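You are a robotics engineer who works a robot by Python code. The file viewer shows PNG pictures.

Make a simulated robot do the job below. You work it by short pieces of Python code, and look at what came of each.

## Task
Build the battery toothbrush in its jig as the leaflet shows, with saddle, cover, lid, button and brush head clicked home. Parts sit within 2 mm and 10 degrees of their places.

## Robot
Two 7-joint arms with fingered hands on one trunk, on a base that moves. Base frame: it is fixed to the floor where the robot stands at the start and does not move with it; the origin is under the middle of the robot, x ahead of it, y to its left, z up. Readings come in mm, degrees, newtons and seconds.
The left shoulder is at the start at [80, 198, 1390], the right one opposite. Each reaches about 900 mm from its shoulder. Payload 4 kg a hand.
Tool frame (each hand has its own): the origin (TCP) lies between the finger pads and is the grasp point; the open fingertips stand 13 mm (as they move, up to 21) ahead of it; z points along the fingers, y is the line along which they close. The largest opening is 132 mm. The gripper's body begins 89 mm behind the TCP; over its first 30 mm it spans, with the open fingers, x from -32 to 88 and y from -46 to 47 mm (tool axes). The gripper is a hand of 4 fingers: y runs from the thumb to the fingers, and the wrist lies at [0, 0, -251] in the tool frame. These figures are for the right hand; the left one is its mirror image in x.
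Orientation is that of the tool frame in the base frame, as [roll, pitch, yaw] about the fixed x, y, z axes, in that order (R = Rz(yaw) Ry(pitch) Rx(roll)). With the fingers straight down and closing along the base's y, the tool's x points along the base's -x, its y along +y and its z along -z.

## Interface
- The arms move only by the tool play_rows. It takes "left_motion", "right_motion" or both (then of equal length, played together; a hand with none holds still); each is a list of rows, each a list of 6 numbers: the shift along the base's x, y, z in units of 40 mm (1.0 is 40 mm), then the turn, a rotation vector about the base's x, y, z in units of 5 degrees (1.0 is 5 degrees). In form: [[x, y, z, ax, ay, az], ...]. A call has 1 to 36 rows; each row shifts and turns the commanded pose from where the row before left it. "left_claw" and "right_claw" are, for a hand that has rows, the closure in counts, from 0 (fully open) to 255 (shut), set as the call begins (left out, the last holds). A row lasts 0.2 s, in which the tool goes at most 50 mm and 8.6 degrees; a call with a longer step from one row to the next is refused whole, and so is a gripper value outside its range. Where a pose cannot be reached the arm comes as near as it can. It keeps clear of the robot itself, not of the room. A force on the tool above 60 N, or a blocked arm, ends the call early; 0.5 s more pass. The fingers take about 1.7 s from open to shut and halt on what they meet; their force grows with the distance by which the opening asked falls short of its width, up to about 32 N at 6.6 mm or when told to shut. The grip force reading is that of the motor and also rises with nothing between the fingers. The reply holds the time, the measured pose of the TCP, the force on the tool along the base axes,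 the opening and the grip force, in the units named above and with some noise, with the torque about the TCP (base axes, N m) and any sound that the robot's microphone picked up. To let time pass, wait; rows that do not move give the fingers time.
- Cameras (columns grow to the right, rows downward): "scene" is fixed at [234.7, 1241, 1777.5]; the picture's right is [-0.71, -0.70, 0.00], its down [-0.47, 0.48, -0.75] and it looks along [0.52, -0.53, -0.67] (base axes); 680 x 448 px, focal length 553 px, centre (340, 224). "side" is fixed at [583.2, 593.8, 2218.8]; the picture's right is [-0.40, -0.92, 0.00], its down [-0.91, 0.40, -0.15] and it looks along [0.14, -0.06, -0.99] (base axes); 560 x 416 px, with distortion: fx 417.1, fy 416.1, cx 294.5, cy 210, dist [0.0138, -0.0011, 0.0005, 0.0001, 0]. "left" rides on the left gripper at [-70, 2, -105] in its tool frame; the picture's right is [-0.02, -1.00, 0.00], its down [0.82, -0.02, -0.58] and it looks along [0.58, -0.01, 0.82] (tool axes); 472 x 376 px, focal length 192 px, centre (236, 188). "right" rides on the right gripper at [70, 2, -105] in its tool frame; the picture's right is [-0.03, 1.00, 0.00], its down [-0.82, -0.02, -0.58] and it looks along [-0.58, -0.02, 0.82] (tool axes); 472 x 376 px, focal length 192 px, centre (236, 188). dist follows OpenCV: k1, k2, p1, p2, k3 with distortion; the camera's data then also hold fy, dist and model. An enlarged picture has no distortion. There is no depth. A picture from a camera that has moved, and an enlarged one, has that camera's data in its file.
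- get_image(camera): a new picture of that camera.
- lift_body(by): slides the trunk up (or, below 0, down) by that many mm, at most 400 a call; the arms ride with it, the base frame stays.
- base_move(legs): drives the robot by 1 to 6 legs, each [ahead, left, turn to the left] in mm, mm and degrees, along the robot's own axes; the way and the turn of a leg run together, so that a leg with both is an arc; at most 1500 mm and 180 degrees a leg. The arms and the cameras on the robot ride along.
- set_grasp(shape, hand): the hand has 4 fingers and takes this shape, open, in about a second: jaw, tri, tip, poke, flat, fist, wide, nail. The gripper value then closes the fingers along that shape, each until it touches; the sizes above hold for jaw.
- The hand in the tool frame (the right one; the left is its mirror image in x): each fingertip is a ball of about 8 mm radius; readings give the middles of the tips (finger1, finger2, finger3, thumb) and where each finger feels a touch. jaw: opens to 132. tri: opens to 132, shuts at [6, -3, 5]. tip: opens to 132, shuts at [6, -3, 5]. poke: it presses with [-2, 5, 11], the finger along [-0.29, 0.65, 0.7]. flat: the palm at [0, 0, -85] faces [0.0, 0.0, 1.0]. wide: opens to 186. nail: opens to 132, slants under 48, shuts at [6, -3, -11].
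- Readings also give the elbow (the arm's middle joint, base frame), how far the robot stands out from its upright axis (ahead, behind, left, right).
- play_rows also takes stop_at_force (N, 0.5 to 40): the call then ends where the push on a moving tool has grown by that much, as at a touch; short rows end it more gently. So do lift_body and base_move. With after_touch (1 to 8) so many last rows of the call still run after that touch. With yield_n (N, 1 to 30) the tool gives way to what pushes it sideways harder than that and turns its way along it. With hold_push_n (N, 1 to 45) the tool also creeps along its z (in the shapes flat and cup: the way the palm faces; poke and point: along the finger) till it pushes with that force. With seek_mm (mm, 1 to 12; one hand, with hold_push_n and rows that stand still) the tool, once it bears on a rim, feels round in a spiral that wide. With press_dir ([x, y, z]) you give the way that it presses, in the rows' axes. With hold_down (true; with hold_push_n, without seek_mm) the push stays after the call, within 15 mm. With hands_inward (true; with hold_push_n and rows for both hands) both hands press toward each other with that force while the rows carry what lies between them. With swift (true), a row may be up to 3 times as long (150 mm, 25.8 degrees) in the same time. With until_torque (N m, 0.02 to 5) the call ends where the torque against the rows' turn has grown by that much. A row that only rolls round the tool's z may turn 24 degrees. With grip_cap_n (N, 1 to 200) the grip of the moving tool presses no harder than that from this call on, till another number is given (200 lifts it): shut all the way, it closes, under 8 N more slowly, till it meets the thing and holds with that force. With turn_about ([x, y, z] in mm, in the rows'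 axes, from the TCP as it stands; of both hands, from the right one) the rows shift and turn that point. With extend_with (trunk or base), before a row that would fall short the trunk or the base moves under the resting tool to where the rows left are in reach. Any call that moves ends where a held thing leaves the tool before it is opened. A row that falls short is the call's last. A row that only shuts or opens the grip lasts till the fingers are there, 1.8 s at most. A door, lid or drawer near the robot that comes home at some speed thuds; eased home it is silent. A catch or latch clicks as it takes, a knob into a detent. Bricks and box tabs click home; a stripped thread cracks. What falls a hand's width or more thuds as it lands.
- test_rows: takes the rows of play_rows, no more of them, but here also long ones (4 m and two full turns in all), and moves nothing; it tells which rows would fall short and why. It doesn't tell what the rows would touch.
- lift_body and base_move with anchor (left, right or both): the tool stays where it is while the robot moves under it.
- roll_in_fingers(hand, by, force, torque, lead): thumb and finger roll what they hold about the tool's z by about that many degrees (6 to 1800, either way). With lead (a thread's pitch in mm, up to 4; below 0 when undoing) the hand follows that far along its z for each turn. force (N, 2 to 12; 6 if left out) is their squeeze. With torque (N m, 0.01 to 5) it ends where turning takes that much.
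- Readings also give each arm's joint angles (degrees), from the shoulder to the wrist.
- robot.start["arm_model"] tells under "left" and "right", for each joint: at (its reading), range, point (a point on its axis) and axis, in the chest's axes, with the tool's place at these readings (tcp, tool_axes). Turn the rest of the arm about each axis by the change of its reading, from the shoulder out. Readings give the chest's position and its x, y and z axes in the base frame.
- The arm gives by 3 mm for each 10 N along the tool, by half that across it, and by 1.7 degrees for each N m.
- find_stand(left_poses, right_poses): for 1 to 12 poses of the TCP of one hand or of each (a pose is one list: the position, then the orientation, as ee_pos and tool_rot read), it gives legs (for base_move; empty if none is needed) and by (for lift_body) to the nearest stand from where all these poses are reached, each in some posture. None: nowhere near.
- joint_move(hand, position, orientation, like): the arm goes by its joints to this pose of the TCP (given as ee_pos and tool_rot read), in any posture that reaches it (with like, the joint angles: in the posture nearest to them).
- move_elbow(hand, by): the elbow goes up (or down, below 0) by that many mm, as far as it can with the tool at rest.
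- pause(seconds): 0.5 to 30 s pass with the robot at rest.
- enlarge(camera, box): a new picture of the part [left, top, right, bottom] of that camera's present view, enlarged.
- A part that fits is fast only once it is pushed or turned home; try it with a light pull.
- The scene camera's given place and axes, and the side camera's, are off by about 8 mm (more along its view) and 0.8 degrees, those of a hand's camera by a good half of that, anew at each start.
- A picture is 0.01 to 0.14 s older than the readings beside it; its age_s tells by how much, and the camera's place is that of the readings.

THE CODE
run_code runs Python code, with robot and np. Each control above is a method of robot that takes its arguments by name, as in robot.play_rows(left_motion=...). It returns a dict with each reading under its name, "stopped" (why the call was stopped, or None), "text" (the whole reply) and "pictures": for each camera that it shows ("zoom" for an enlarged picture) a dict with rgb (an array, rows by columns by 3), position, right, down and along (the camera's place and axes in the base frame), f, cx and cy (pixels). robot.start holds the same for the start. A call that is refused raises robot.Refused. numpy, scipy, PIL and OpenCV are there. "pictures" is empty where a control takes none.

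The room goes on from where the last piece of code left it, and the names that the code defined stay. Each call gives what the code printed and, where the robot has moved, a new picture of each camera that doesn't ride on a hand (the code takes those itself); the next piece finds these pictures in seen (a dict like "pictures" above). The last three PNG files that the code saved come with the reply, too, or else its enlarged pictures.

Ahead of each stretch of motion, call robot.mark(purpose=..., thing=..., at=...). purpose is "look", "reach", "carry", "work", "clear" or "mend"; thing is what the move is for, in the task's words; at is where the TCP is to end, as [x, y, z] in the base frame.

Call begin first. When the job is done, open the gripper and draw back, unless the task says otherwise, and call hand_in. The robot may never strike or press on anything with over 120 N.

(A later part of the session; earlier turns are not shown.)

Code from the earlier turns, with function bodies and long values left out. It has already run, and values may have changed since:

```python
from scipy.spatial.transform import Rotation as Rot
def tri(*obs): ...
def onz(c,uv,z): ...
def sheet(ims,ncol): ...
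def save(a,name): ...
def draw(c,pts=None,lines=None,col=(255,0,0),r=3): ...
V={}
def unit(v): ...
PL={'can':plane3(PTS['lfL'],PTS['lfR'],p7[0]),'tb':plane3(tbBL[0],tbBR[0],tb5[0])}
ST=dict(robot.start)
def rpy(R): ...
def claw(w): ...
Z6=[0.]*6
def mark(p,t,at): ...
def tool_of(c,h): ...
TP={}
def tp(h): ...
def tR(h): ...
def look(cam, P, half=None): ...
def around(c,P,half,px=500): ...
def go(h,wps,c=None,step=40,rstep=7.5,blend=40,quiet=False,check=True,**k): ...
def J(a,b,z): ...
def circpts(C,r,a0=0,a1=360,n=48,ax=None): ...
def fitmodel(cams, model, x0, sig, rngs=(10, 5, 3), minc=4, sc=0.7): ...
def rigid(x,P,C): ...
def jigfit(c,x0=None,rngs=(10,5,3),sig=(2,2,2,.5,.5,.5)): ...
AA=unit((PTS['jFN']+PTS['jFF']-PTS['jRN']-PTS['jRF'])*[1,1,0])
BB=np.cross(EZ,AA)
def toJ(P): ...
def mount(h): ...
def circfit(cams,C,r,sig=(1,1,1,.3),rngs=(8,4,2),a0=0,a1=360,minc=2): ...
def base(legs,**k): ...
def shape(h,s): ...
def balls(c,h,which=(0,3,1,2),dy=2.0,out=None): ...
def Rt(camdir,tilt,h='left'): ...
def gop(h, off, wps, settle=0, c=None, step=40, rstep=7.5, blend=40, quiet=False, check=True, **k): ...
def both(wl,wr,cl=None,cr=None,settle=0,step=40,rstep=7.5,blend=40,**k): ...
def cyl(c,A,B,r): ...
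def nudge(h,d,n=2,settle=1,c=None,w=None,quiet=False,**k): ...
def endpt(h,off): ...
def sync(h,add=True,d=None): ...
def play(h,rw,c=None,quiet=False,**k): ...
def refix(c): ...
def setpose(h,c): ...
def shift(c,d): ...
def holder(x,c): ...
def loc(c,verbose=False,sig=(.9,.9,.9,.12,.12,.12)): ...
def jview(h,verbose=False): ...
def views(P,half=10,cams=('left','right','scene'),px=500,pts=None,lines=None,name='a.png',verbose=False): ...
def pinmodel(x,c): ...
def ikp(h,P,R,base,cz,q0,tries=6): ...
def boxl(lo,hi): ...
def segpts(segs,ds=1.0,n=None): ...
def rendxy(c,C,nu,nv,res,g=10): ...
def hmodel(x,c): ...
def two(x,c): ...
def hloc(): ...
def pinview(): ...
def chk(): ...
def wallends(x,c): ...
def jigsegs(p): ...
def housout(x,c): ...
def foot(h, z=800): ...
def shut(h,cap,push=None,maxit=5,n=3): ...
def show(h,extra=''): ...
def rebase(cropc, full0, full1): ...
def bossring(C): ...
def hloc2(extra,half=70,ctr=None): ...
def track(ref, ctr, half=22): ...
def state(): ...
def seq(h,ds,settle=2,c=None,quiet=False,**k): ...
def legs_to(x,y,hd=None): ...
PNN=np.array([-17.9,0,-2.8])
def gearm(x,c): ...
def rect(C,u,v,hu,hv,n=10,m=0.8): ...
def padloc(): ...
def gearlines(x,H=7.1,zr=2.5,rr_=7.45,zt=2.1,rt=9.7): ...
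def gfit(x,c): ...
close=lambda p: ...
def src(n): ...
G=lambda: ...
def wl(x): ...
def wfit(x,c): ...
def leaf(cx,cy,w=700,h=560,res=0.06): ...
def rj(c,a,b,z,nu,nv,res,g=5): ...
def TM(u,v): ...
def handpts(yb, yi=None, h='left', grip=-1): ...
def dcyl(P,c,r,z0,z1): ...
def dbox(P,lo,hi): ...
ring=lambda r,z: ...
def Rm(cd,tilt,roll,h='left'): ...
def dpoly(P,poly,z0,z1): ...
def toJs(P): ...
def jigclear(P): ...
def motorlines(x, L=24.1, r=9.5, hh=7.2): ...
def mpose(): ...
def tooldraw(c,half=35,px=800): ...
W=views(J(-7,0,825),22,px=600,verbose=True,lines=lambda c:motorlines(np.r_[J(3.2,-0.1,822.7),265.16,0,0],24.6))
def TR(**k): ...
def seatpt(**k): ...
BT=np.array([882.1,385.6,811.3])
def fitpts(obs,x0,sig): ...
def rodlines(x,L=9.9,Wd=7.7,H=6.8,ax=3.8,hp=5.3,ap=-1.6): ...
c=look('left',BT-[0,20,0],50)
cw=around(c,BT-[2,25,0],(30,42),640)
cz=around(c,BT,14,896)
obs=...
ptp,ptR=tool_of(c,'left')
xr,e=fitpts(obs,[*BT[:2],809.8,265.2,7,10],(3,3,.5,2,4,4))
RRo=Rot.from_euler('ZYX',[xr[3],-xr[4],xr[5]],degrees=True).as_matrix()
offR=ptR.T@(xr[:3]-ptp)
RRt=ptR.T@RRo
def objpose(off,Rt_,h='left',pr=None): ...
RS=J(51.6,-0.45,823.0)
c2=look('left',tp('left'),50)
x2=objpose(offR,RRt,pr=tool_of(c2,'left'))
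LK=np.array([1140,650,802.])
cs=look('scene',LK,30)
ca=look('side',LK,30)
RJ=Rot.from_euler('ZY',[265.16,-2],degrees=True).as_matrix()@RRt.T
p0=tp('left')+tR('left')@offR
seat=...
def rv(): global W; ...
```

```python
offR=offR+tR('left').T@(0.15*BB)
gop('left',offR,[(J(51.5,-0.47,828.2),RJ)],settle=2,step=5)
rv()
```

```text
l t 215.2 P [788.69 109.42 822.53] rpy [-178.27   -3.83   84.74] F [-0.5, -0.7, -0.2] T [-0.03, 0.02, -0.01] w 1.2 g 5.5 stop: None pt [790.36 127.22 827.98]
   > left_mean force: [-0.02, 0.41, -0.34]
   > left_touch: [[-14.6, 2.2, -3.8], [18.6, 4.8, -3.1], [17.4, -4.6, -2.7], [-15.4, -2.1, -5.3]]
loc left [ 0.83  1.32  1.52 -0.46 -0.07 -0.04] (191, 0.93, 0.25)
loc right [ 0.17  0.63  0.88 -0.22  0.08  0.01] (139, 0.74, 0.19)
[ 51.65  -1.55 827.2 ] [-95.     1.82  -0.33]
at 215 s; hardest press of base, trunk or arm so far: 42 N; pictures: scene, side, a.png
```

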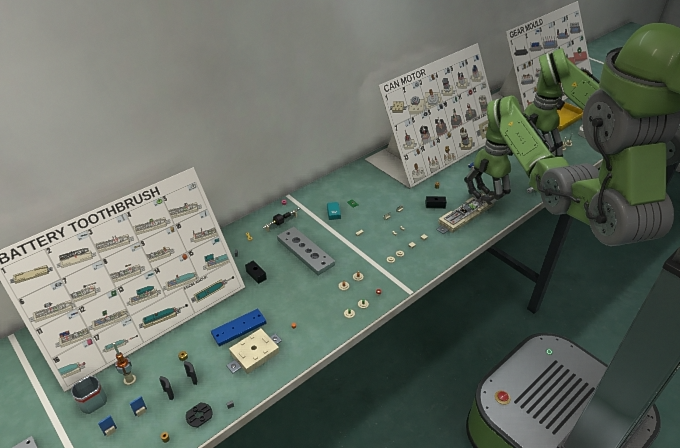

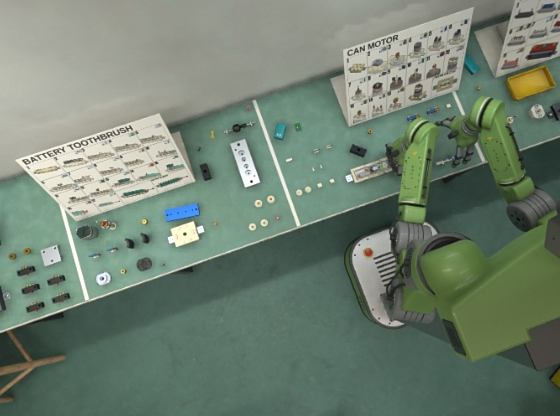

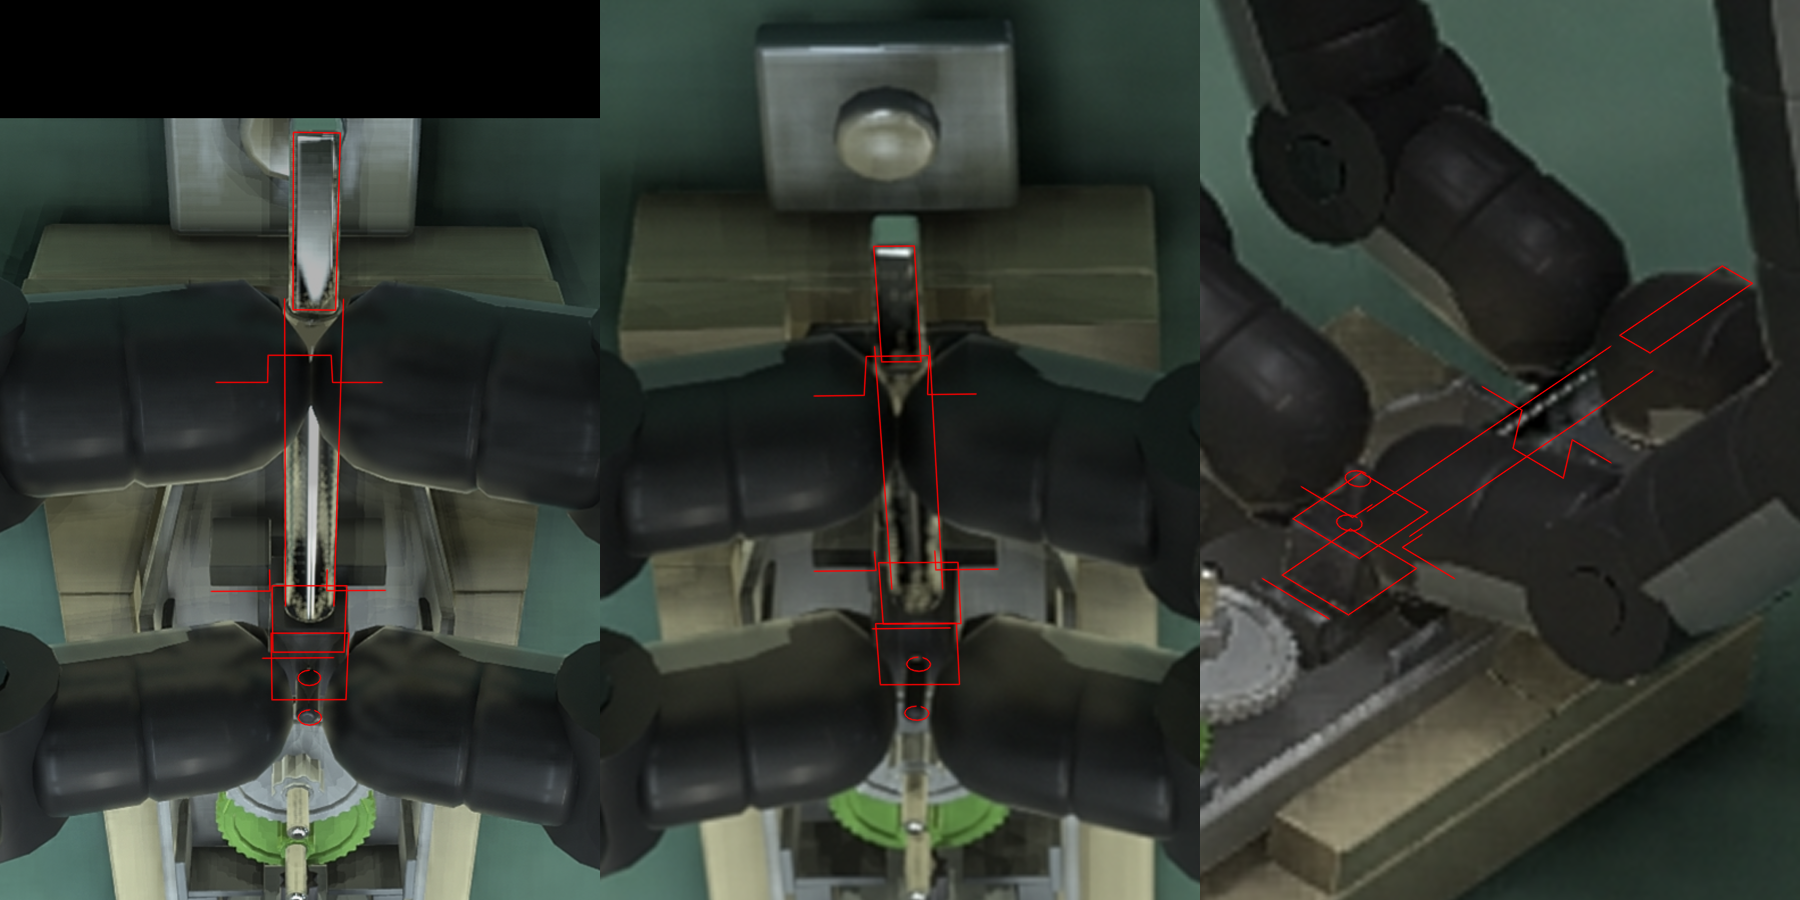

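```python
r=seq('left',[0.9*BB,[0,0,-0.6],[0,0,-0.6]],settle=2,stop_at_force=1.8)
rv()
```

```text
l t 216.4 P [788.56 109.13 820.48] rpy [-178.31   -3.82   84.83] F [-0.3, -0.3, 1.0] T [0.03, 0.01, 0.01] w 1.0 g 5.7 stop: None 
   > left_mean force: [-0.27, 0.29, -0.32]
   > left_touch: [[-14.2, 2.2, -3.9], [18.8, 4.6, -3.2], [17.1, -3.3, -3.7], [-16.9, -2.7, -5.0]]
loc left [ 0.55  1.55  0.47 -0.46  0.08  0.05] (183, 0.95, 0.19)
loc right [ 0.07  0.24  0.32 -0.19  0.02  0.01] (102, 0.85, 0.14)
[ 52.14  -0.98 826.2 ] [-94.99   1.82  -0.13]
at 216 s; hardest press of base, trunk or arm so far: 42 N; pictures: scene, side, a.png
```

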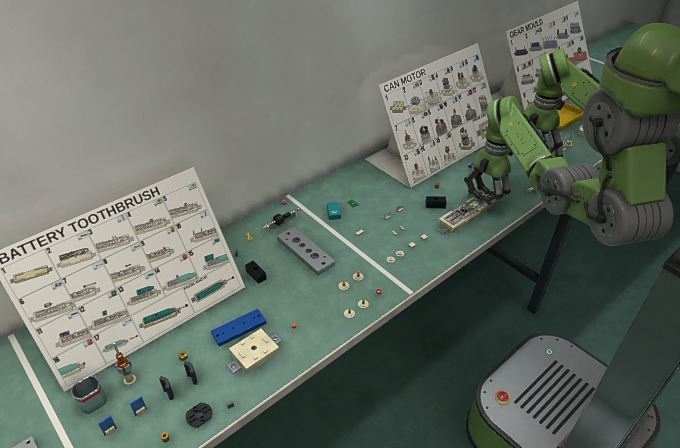

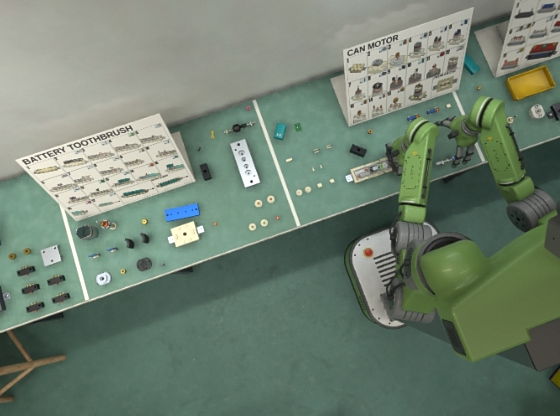

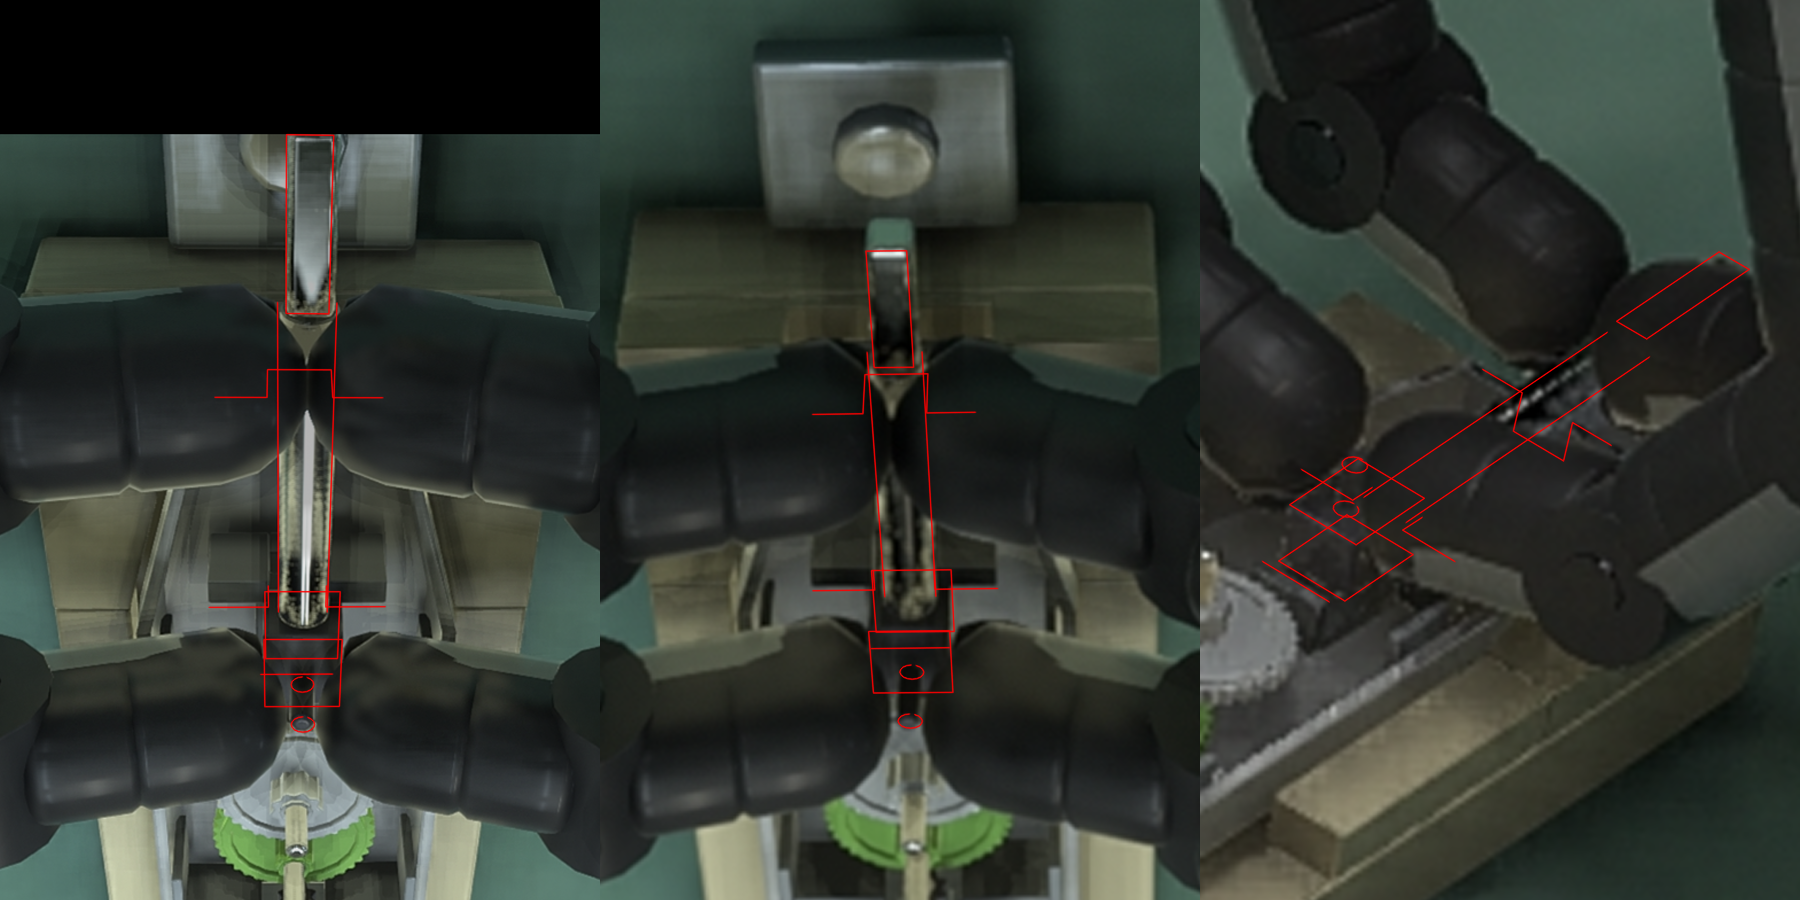

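```python
r=seq('left',[0.55*BB-0.2*AA+[0,0,-0.3]],settle=1,quiet=True)
mark('clear','rod',tp('left'))
play('left',[Z6]*4,c=claw(12))
W=views(J(76,0,822),(28,42),px=600,verbose=True,lines=lambda c:rodlines(np.r_[J(51.9,-0.45,823.1),265.16,0,0]))
```

```text
l t 218.7 P [789.78 109.29 820.74] rpy [-178.34   -3.87   84.81] F [-1.0, -0.2, 0.5] T [0.02, 0.01, -0.01] w 11.7 g 0.0 stop: None 
   > left_mean force: [-0.18, 0.15, 0.38]
   > left_touch: [-, [19.4, 14.4, -3.0], -, -]
loc left [ 0.04  1.35  0.99 -0.39 -0.01  0.05] (199, 0.89, 0.22)
loc right [-0.57  0.26 -0.5  -0.07 -0.14 -0.01] (103, 0.82, 0.31)
at 219 s; hardest press of base, trunk or arm so far: 42 N; pictures: scene, side, a.png
```

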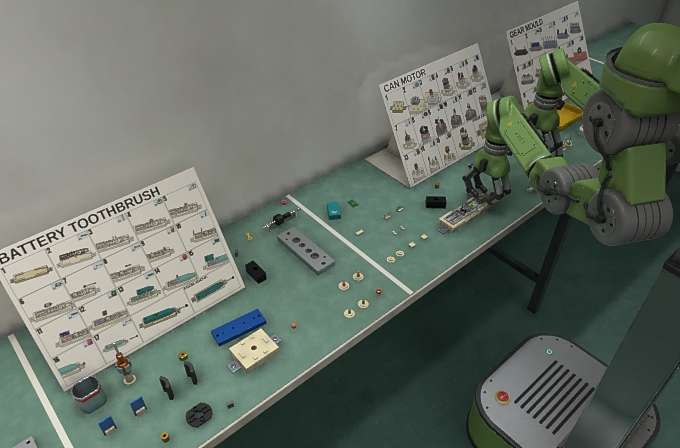

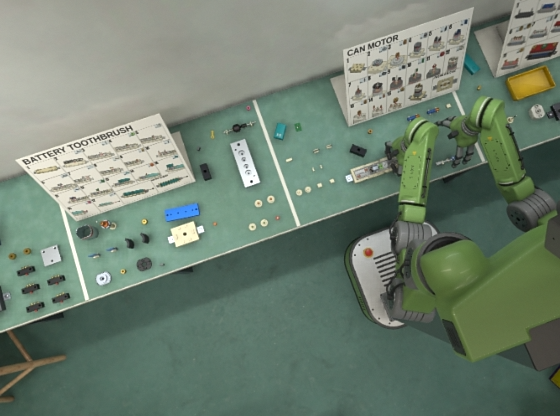

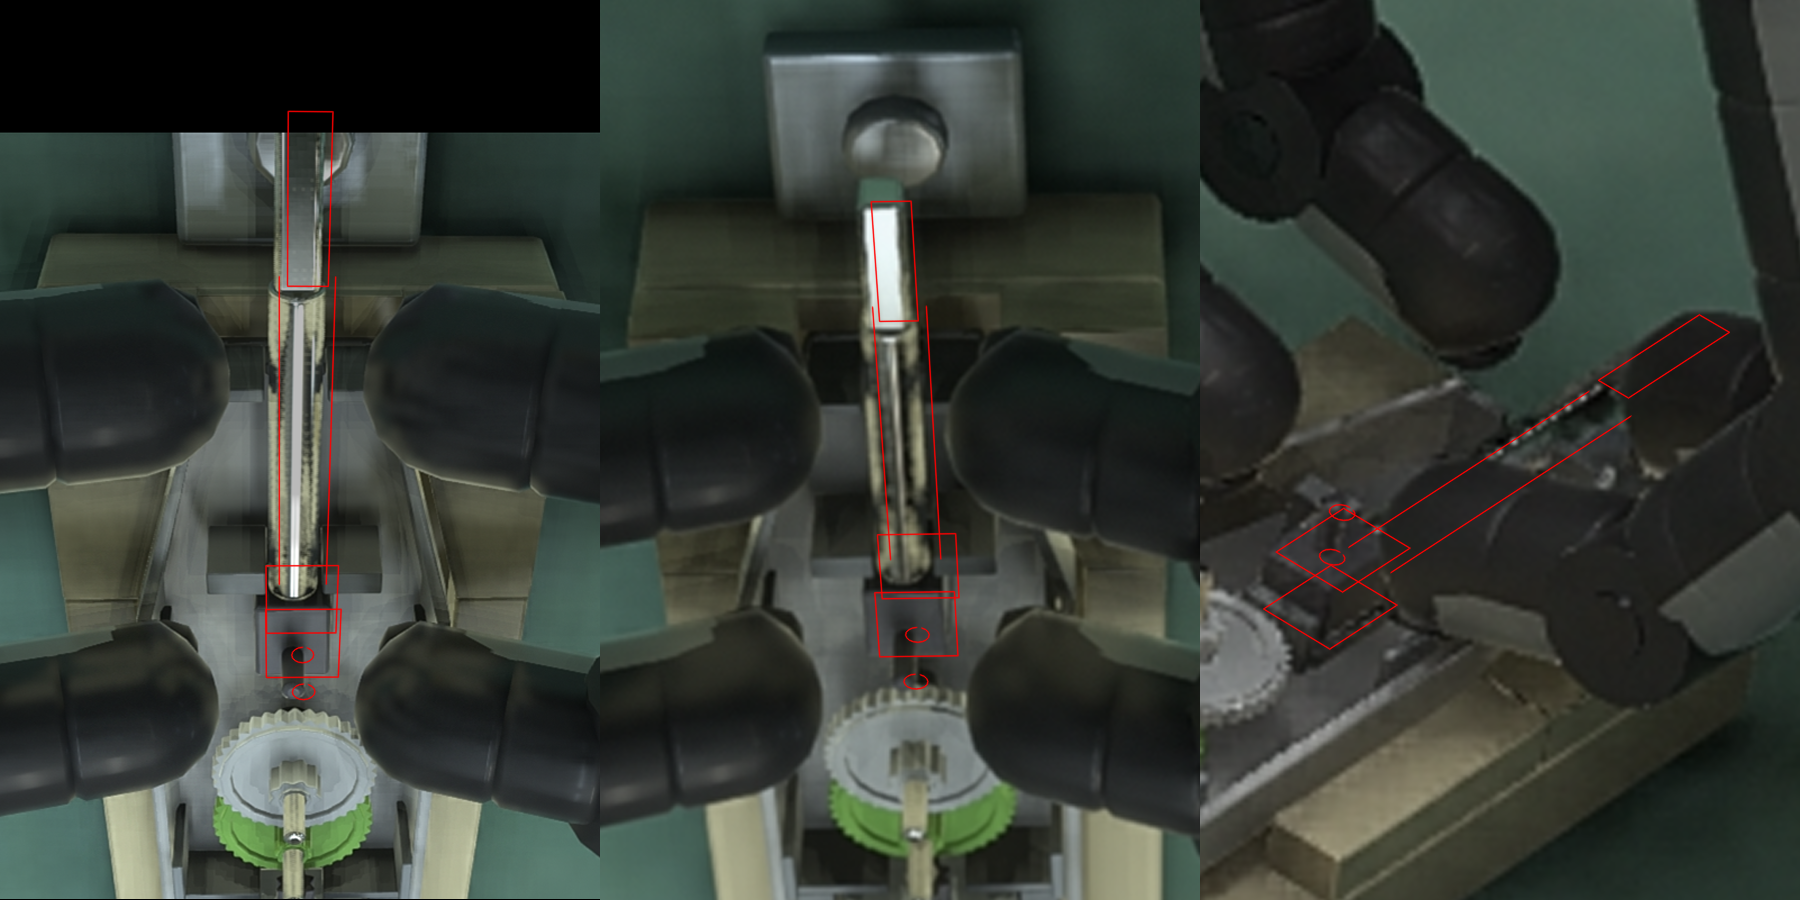

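```python
Wz={k:around(W[k+'_full'],J(41,0,826),(11,17),560) for k in('left','right')}; Wz['scene']=around(W['scene_full'],J(41,0,826),(20,17),660)
save(sheet([Wz['left'],Wz['right'],Wz['scene']],3),'a.png')
p,e=tri((W['left'],(299,291)),(W['right'],(289,327))); print('square start',toJ(p),e)
```

```text
square start [ 92.55   0.33 821.66] [0.05, 0.05]
at 219 s; hardest press of base, trunk or arm so far: 42 N; pictures: a.png
```

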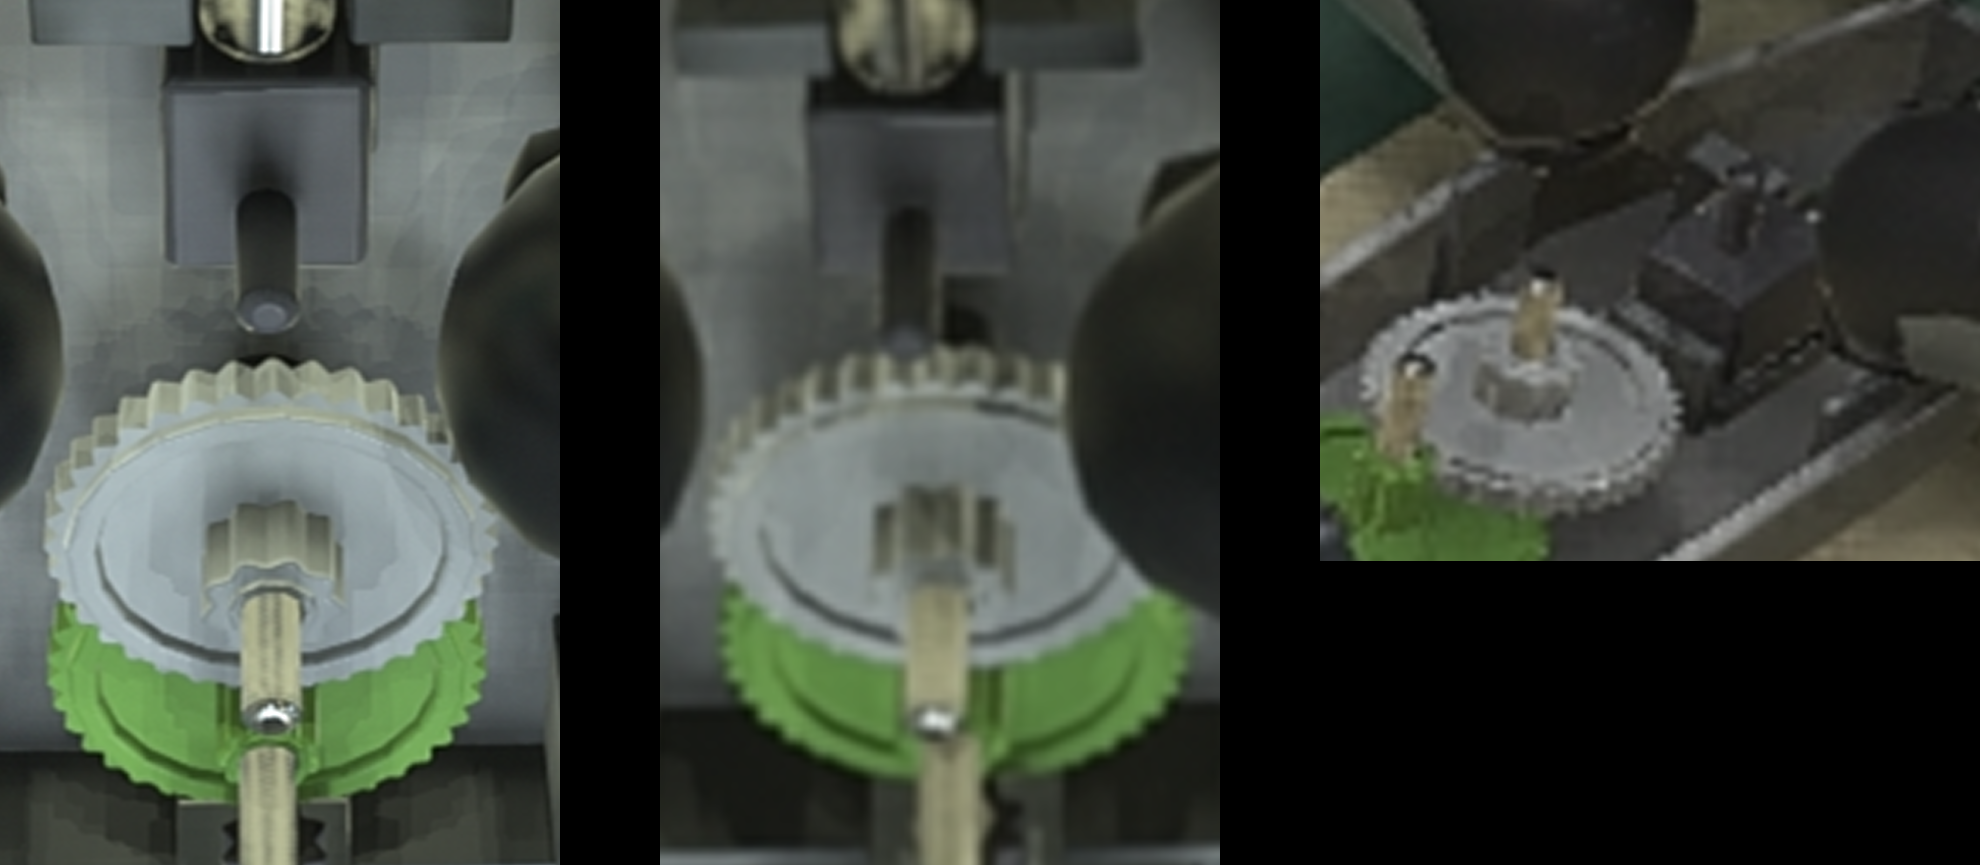

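```python
for nm,u in [('rod pin',((268,314),(249,345),(423,172))),('pin2',((272,719),(277,724),(224,284))),('hub top',((272,606),(279,597),(211,356))),('block rear -b',((365,265),(350,270),(411,289)))]:
    p,e=tri((Wz['left'],u[0]),(Wz['right'],u[1]),(Wz['scene'],u[2])); print(nm,toJ(p),e)
V['L15']=W['left_full']; V['R15']=W['right_full']
A1=np.array([1130,620,810.]); Wa={'s':around(V['CA'],A1,60,900),'t':around(V['SA'],A1,60,900)}
save(sheet([Wa['s'],Wa['t']],2),'a.png')
```

```text
rod pin [ 50.48   0.73 828.8 ] [0.19, 0.1, 0.23]
pin2 [ 29.88   0.32 831.37] [0.04, 0.07, 0.05]
hub top [ 30.01   0.29 825.77] [0.05, 0.16, 0.11]
block rear -b [ 47.14  -2.78 823.21] [0.53, 0.23, 0.76]
at 219 s; hardest press of base, trunk or arm so far: 42 N; pictures: a.png
```

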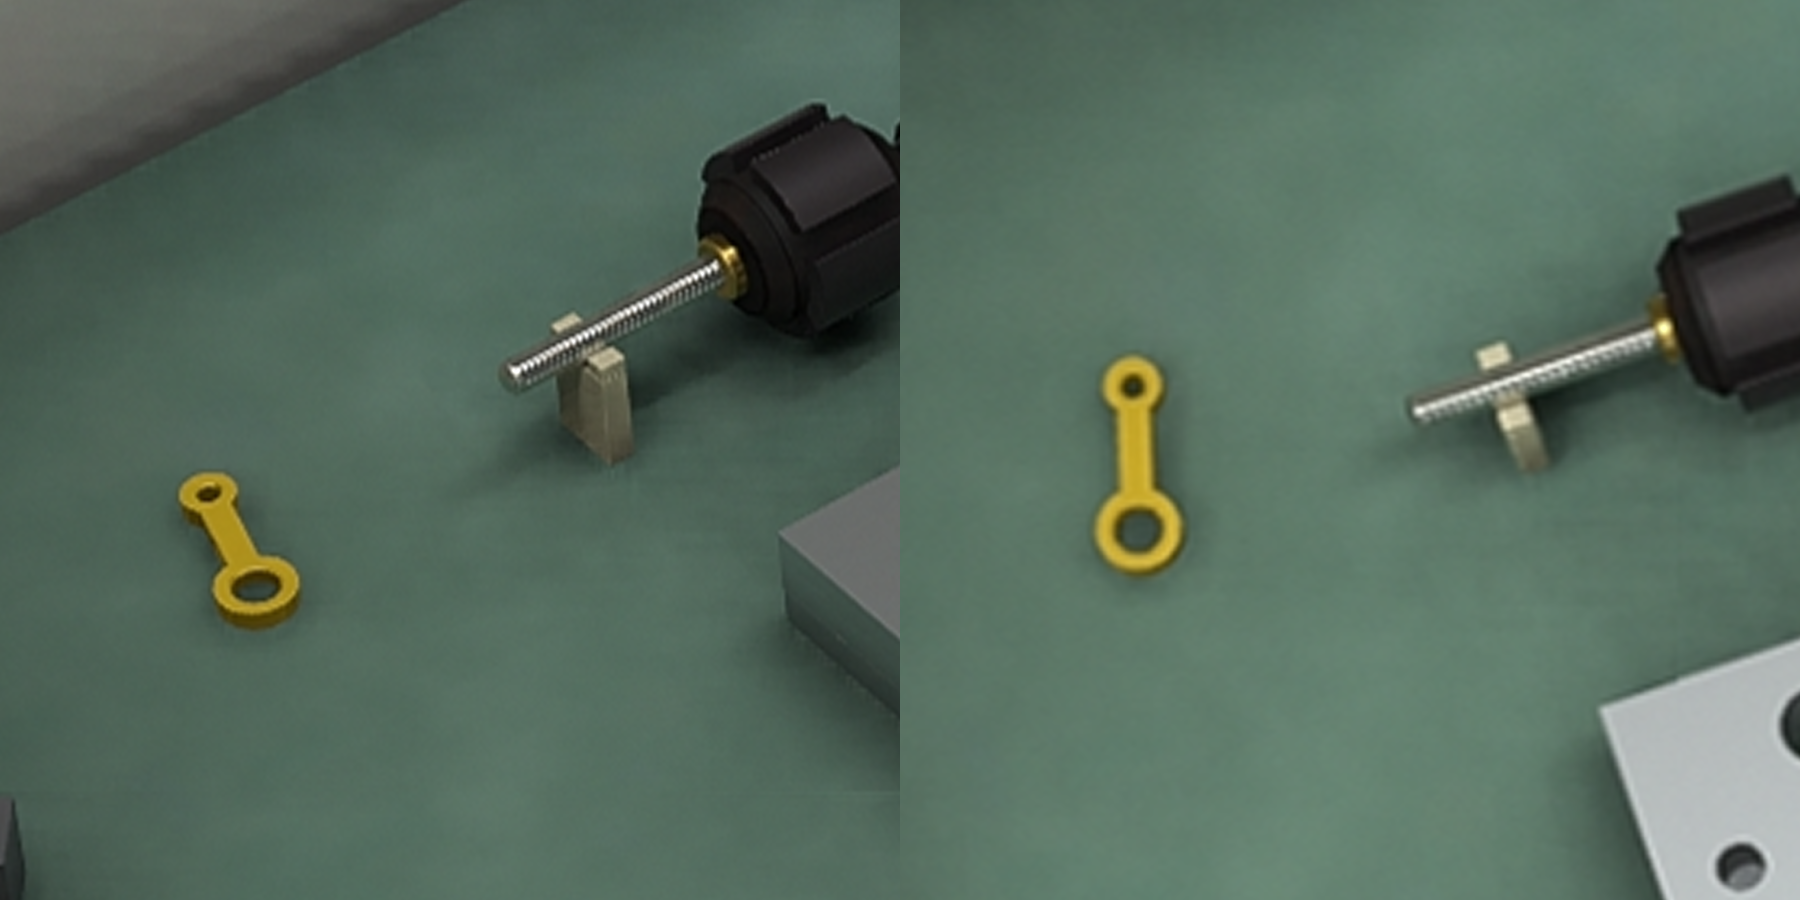

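```python
TA=lambda u,v:tri((Wa['s'],u),(Wa['t'],v))
se=TA((511,375),(516,410)); sb=TA((722,268),(760,326)); print(se,sb,TA((606,357),(614,410)),TA((256,583),(238,528)),TA((208,491),(232,384)))
p=PL['tb']; print('leaflet right edge',p['o']+420*p['u'],p['o']+420*p['u']+300*p['v'])
LB=np.array([1134.2,650.3,800]); la=np.array([np.cos(np.radians(-20.3)),np.sin(np.radians(-20.3)),0]); LG=LB+10.9*la
def dseg(P,A,B,r):
    t=np.clip(((P-A)@(B-A))/((B-A)@(B-A)),0,1); return (np.linalg.norm(P-A-t[:,None]*(B-A),axis=1)-r).min()
wall=lambda P:(1215.5+(P[:,1]-650)*0.085-P[:,0]).min()
for yb in (12,13):
  for tilt in (4,8):
    for yaw in (0,10):
        R=Rt(159.7+yaw,tilt); P=(handpts(yb)-PNN)@R.T+LG
        print(yb,tilt,yaw,'shaft %.1f post %.1f core %.1f block %.1f wall %.1f leaflet y %.1f'%(dseg(P,se[0],sb[0],2),dbox(P,(1120,595,800),(1134,601,817)),dseg(P,sb[0]+[0,-18,0],sb[0]+[0,-19,0],19),dcyl(P,(1113,710),8,800,812),wall(P),P[:,1].max()))
q0=np.array(ST['left_joint angles']); R=Rt(159.7,5)
for B in ([540,330,-4.8],[560,300,-4.8],[560,250,-4.8],[580,250,-4.8]):
    print(B,ikp('left',LG-R@PNN,R,B,1288,np.array([25,22,35,35,35,-107,-75.])))
print(ST['stands out'],ST['chest position'])
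```

```text
(array([1128.69,  609.7 ,  817.78]), [0.0, 0.0]) (array([1126.18,  575.44,  817.02]), [0.34, 0.34]) (array([1123.7 ,  597.76,  816.59]), [0.16, 0.16]) (array([1134.47,  650.2 ,  802.95]), [0.04, 0.04]) (array([1153.38,  643.22,  802.76]), [0.01, 0.01])
leaflet right edge [1006.96  762.51  808.76] [1157.28  750.44 1068.1 ]
12 4 0 shaft -1.5 post 4.5 core 22.9 block 32.5 wall 13.0 leaflet y 717.7
12 4 10 shaft 1.0 post 2.8 core 22.2 block 25.9 wall 14.0 leaflet y 706.7
12 8 0 shaft -0.9 post 4.4 core 23.5 block 31.2 wall 17.0 leaflet y 720.3
12 8 10 shaft 2.4 post 2.6 core 22.2 block 24.4 wall 22.5 leaflet y 708.1
13 4 0 shaft -1.3 post 3.7 core 22.0 block 32.4 wall 13.0 leaflet y 717.7
13 4 10 shaft 1.0 post 2.0 core 21.3 block 25.5 wall 14.0 leaflet y 706.7
13 8 0 shaft -1.5 post 3.5 core 22.7 block 31.1 wall 16.7 leaflet y 720.3
13 8 10 shaft 2.4 post 1.8 core 21.3 block 24.1 wall 22.4 leaflet y 708.1
[540, 330, -4.8] (array([  19.01,   18.89,   36.29,   38.67,   38.04, -109.32,  -89.21]), np.float64(0.0005848924021340674), array([1388.6 , 1288.5 , 1129.77, 1063.83, 1034.73, 1049.22,  979.48]))
[560, 300, -4.8] (array([  22.84,   14.1 ,   43.56,   35.65,   38.06, -108.83,  -93.3 ]), np.float64(0.005258860099620051), array([1388.6 , 1288.5 , 1125.75, 1066.74, 1036.7 , 1049.22,  979.48]))
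[560, 250, -4.8] (array([  28.02,   21.33,   34.02,   37.95,   38.59, -109.24,  -98.26]), np.float64(0.0009107734432387475), array([1388.6 , 1288.5 , 1132.24, 1066.77, 1036.72, 1049.22,  979.48]))
[580, 250, -4.8] (array([  28.91,   14.07,   42.92,   36.67,   38.93, -109.83,  -98.83]), np.float64(0.005483134911994999), array([1388.6 , 1288.5 , 1125.72, 1064.84, 1035.41, 1049.22,  979.48]))
[483.0, 275.0, 313.0, 283.0] [376.7, 107.1, 1281.9]
at 219 s; hardest press of base, trunk or arm so far: 42 N; pictures: none, as the robot has not moved
```

```python
LB=np.array([1134.47,650.2,800]); LG=LB+12.0*la; RL=Rt(183,4)
P=(handpts(13)-PNN)@RL.T+LG
print('shaft %.1f post %.1f core %.1f block %.1f wall %.1f leaflet y %.1f'%(dseg(P,se[0],sb[0],2),dbox(P,(1120,595,800),(1134,601,817)),dseg(P,sb[0]+[0,-18,0],sb[0]+[0,-19,0],19),dcyl(P,(1113,710),8,800,812),wall(P),P[:,1].max()))
B=ST['robot x, y, heading']; tgt=np.array([540,420]); sh=np.r_[tgt-np.array(B[:2]),0]; PLk=LG-RL@PNN
print(ikp('left',PLk,RL,[*tgt,-4.8],1288,np.array([25,22,35,35,35,-107,-75.])),tp('right')+sh)
mark('reach','link',PLk)
p0=tp('left')
go('left',[(p0+[0,0,35],tR('left')),(np.array([860,230,875]),Rt(225,4)),(PLk+[-25,0,65]-sh,RL)],blend=25,c=claw(10.5))
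base(legs_to(*tgt))
show('left')
c=look('left',LG,60); V['L16']=c
save(draw(around(c,LG,(70,50),1120),[LB+[0,0,2.9],LB+20.15*la+[0,0,2.9],se[0]],r=8),'a.png')
```

```text
shaft 5.1 post 2.5 core 20.4 block 20.0 wall 12.9 leaflet y 706.4
(array([   8.82,   15.02,   41.6 ,   37.1 ,   35.31, -109.32,  -55.82]), np.float64(0.0011121733442551387), array([1388.6 , 1288.5 , 1126.43, 1064.52, 1035.21, 1049.25,  979.42])) [923.95 255.21 903.82]
l t 222.0 P [973.24 338.3  863.34] rpy [179.84  -3.22   3.41] F [-1.0, 0.0, -0.6] T [-0.03, -0.01, -0.02] w 10.4 g 0.1 stop: None 
base [539.0, 417.2, -4.8] None L [1137.49  650.53  863.05] R [922.39 257.82 903.91]
l t 224.7 P [1137.49  650.53  863.05] rpy [179.75  -3.31   3.54] F [-0.4, 0.5, 0.0] T [-0.04, -0.01, -0.01] w 10.4 g 0.0 stop: None
at 225 s; hardest press of base, trunk or arm so far: 42 N; pictures: scene, side, a.png
```

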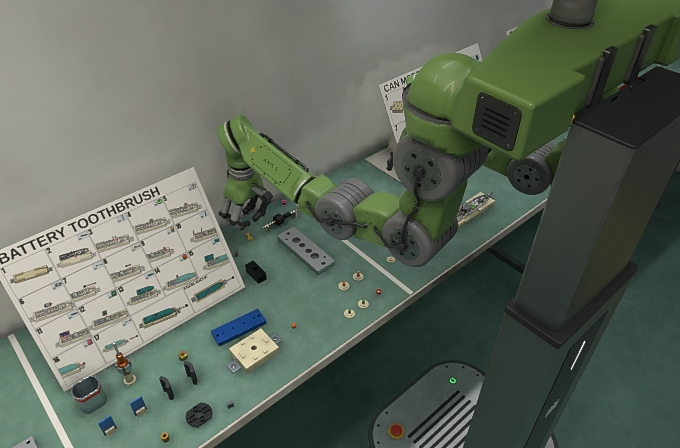

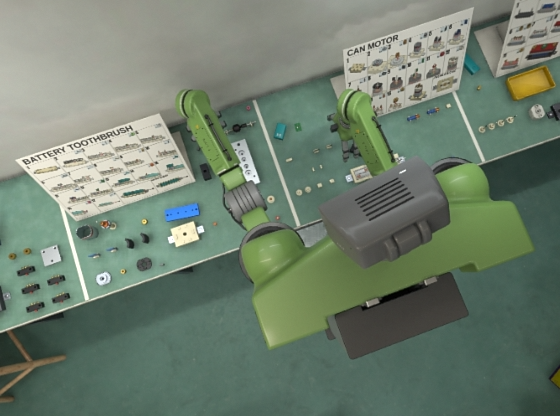

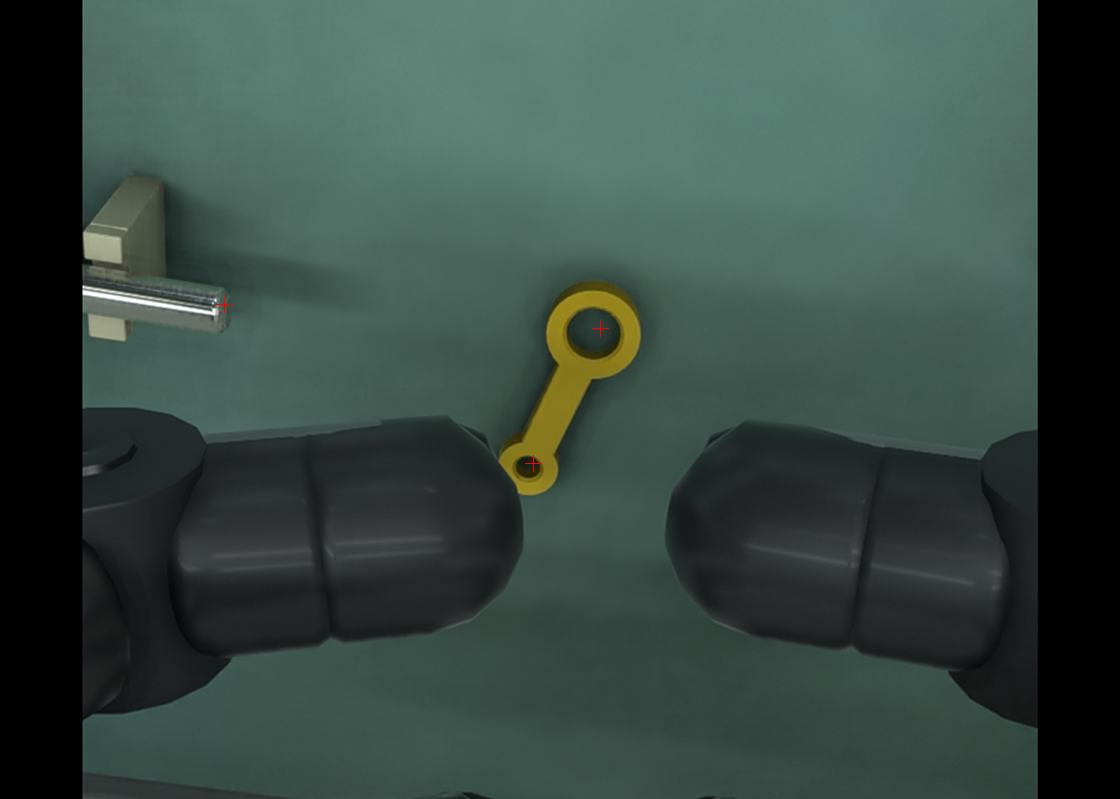

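```python
c1=around(c,LG,(70,50),1120); ptp,ptR=tool_of(c,'left'); dcam=(ptp-tp('left'))*[1,1,0]
b_=onz(c1,(594,333),802.9); s_=onz(c1,(529,467),802.9); print(b_,s_,np.linalg.norm(b_-s_),dcam,onz(c1,(127,340),816.6))
la=unit(s_-b_); LB=b_*[1,1,0]+[0,0,800]-dcam; LG=LB+11.8*la; print(LG,np.degrees(np.arctan2(la[1],la[0])))
gop('left',PNN,[(LG+[0,0,35],RL),(LG+[0,0,9],RL)],settle=2,step=18,blend=12)
c=look('left',LG,60)
ptp,ptR=tool_of(c,'left'); TP0=TP['left']; TP['left']=(ptp,ptR); ft=foot('left'); TP['left']=TP0
save(draw(around(c,LG,(60,35),1200),[LG],ft,r=8),'a.png')
```

```text
[1135.13  649.54  802.9 ] [1153.92  642.71  802.9 ] 19.98762468296768 [ 0.16 -0.14 -0.  ] [1134.31  598.54  816.6 ]
[1146.07  645.64  800.  ] -19.98579964160108
l t 226.5 P [1162.78  646.27  807.64] rpy [-179.96   -3.86    2.95] F [-1.0, 0.0, -0.6] T [0.0, 0.02, 0.04] w 10.4 g 0.1 stop: None pt [1144.76  645.34  809.23]
   > left_mean force: [-0.05, 0.37, 0.32]
at 227 s; hardest press of base, trunk or arm so far: 42 N; pictures: scene, side, a.png
```

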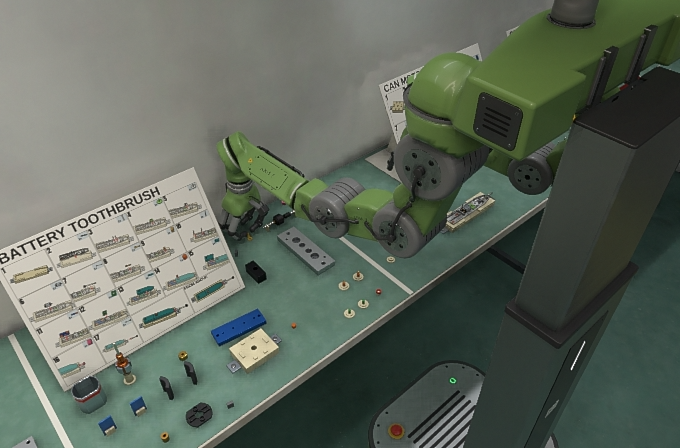

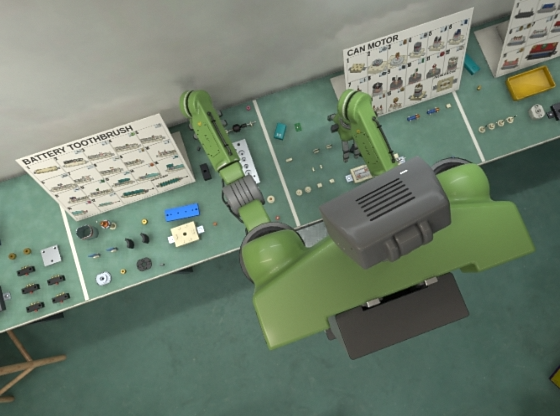

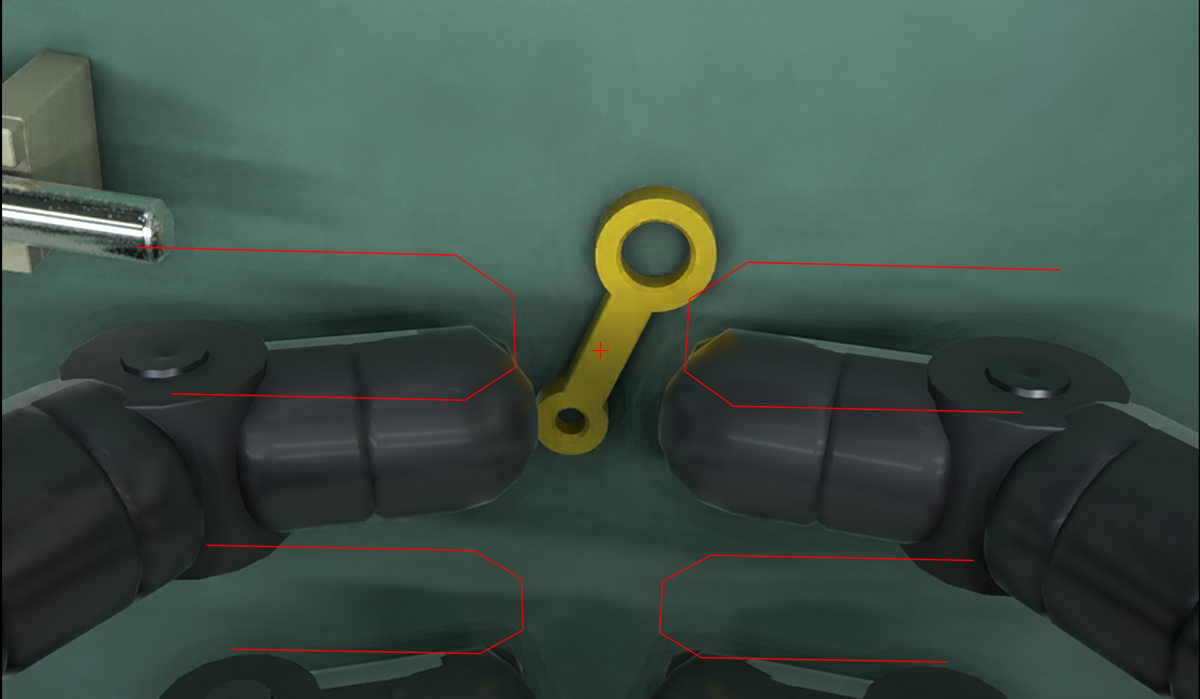

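```python
c1=around(c,LG,(60,35),1200); dcam=(ptp-tp('left'))*[1,1,0]
b_=onz(c1,(656,255),802.9); s_=onz(c1,(572,423),802.9); print(b_,s_,np.linalg.norm(b_-s_),dcam)
la=unit(s_-b_); LB=b_*[1,1,0]+[0,0,800]-dcam; LG=LB+11.8*la; print(LG)
gop('left',PNN,[(LG+[-0.3,0,1.8],RL)],settle=1,step=5)
play('left',[Z6]*4,hold_push_n=3)
c=look('left',LG,60)
ptp,ptR=tool_of(c,'left'); TP0=TP['left']; TP['left']=(ptp,ptR); ft=foot('left'); TP['left']=TP0
save(draw(around(c,LG,(60,35),1200),[LG],ft,r=8),'a.png')
```

```text
[1134.17  650.03  802.9 ] [1153.    643.27  802.9 ] 20.007660025455728 [-0.73 -0.07  0.  ]
[1146.    646.11  800.  ]
l t 227.4 P [1164.14  646.87  800.41] rpy [179.97  -3.8    2.98] F [-0.7, -0.5, -0.1] T [0.01, -0.01, -0.01] w 10.4 g 0.0 stop: None pt [1146.12  645.94  802.02]
l t 228.6 P [1163.59  646.76  798.3 ] rpy [-179.89   -3.84    2.95] F [-1.2, 0.6, 3.6] T [-0.01, 0.08, -0.04] w 10.6 g 0.1 stop: None 
   > left_mean force: [0.1, 0.04, 1.32]
   > left_touch: [[-19.3, 10.8, -4.0], -, -, [-21.6, -10.1, -3.9]]
at 229 s; hardest press of base, trunk or arm so far: 42 N; pictures: scene, side, a.png
```

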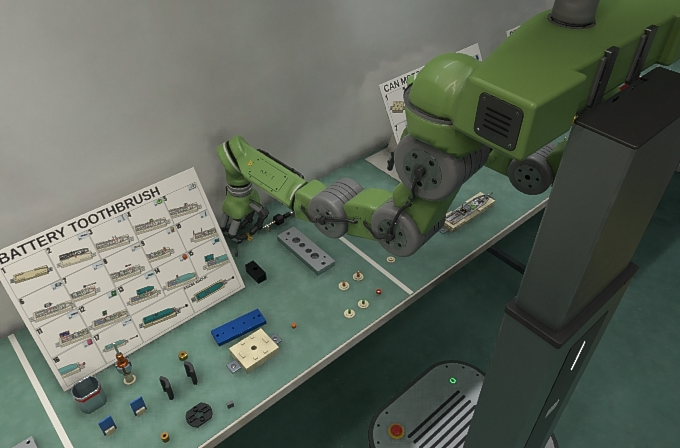

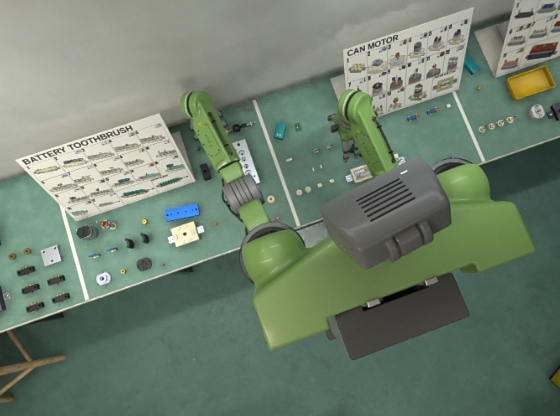

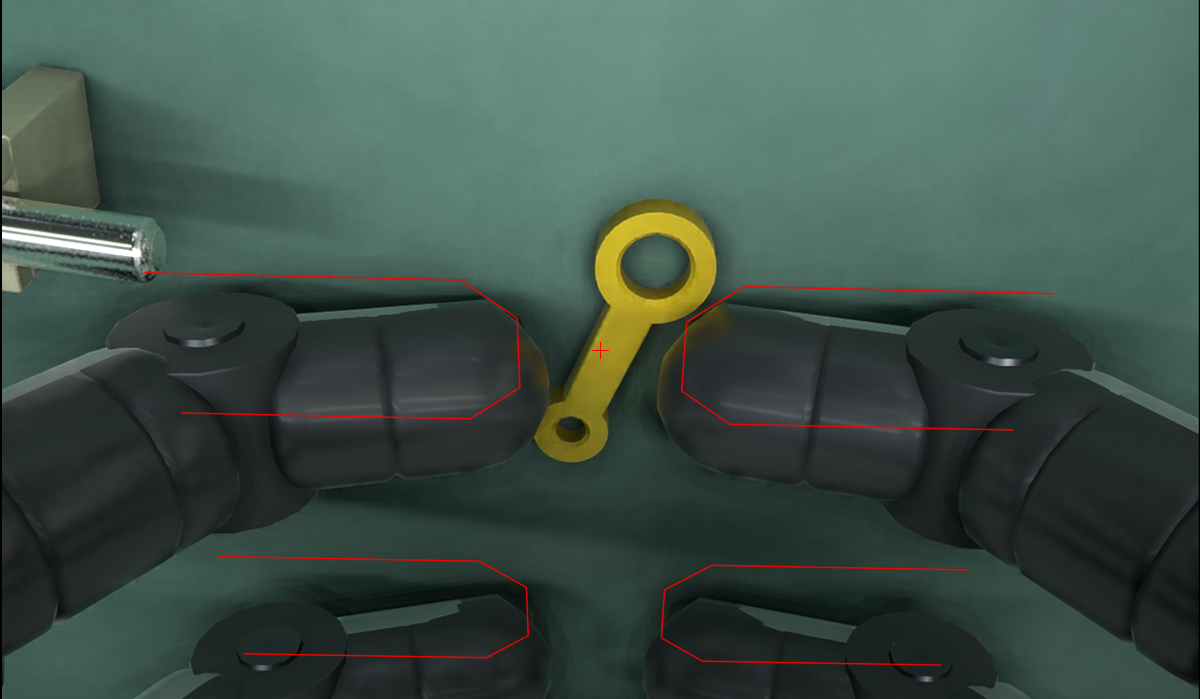

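```python
play('left',[Z6]*8,c=255,grip_cap_n=5,hold_push_n=3); print(ST['left_fingertips'])
c=look('left',LG,30); c1=around(c,LG,(22,20),990)
save(c1,'a.png')
```

```text
l t 230.4 P [1163.35  646.94  798.51] rpy [-179.92   -3.85    2.98] F [0.1, -0.4, 3.1] T [0.01, 0.1, 0.01] w 0.0 g 5.0 stop: None 
   > left_mean force: [-0.22, -0.35, 3.16]
   > left_touch: [[-18.4, 1.6, -5.9], -, -, [-19.4, -3.4, -5.8]]
[[-18.1, 7.1, -10.5], [17.9, 6.3, -9.6], [17.8, -5.8, -11.6], [-19.2, -7.7, -10.4]]
at 230 s; hardest press of base, trunk or arm so far: 42 N; pictures: scene, side, a.png
```

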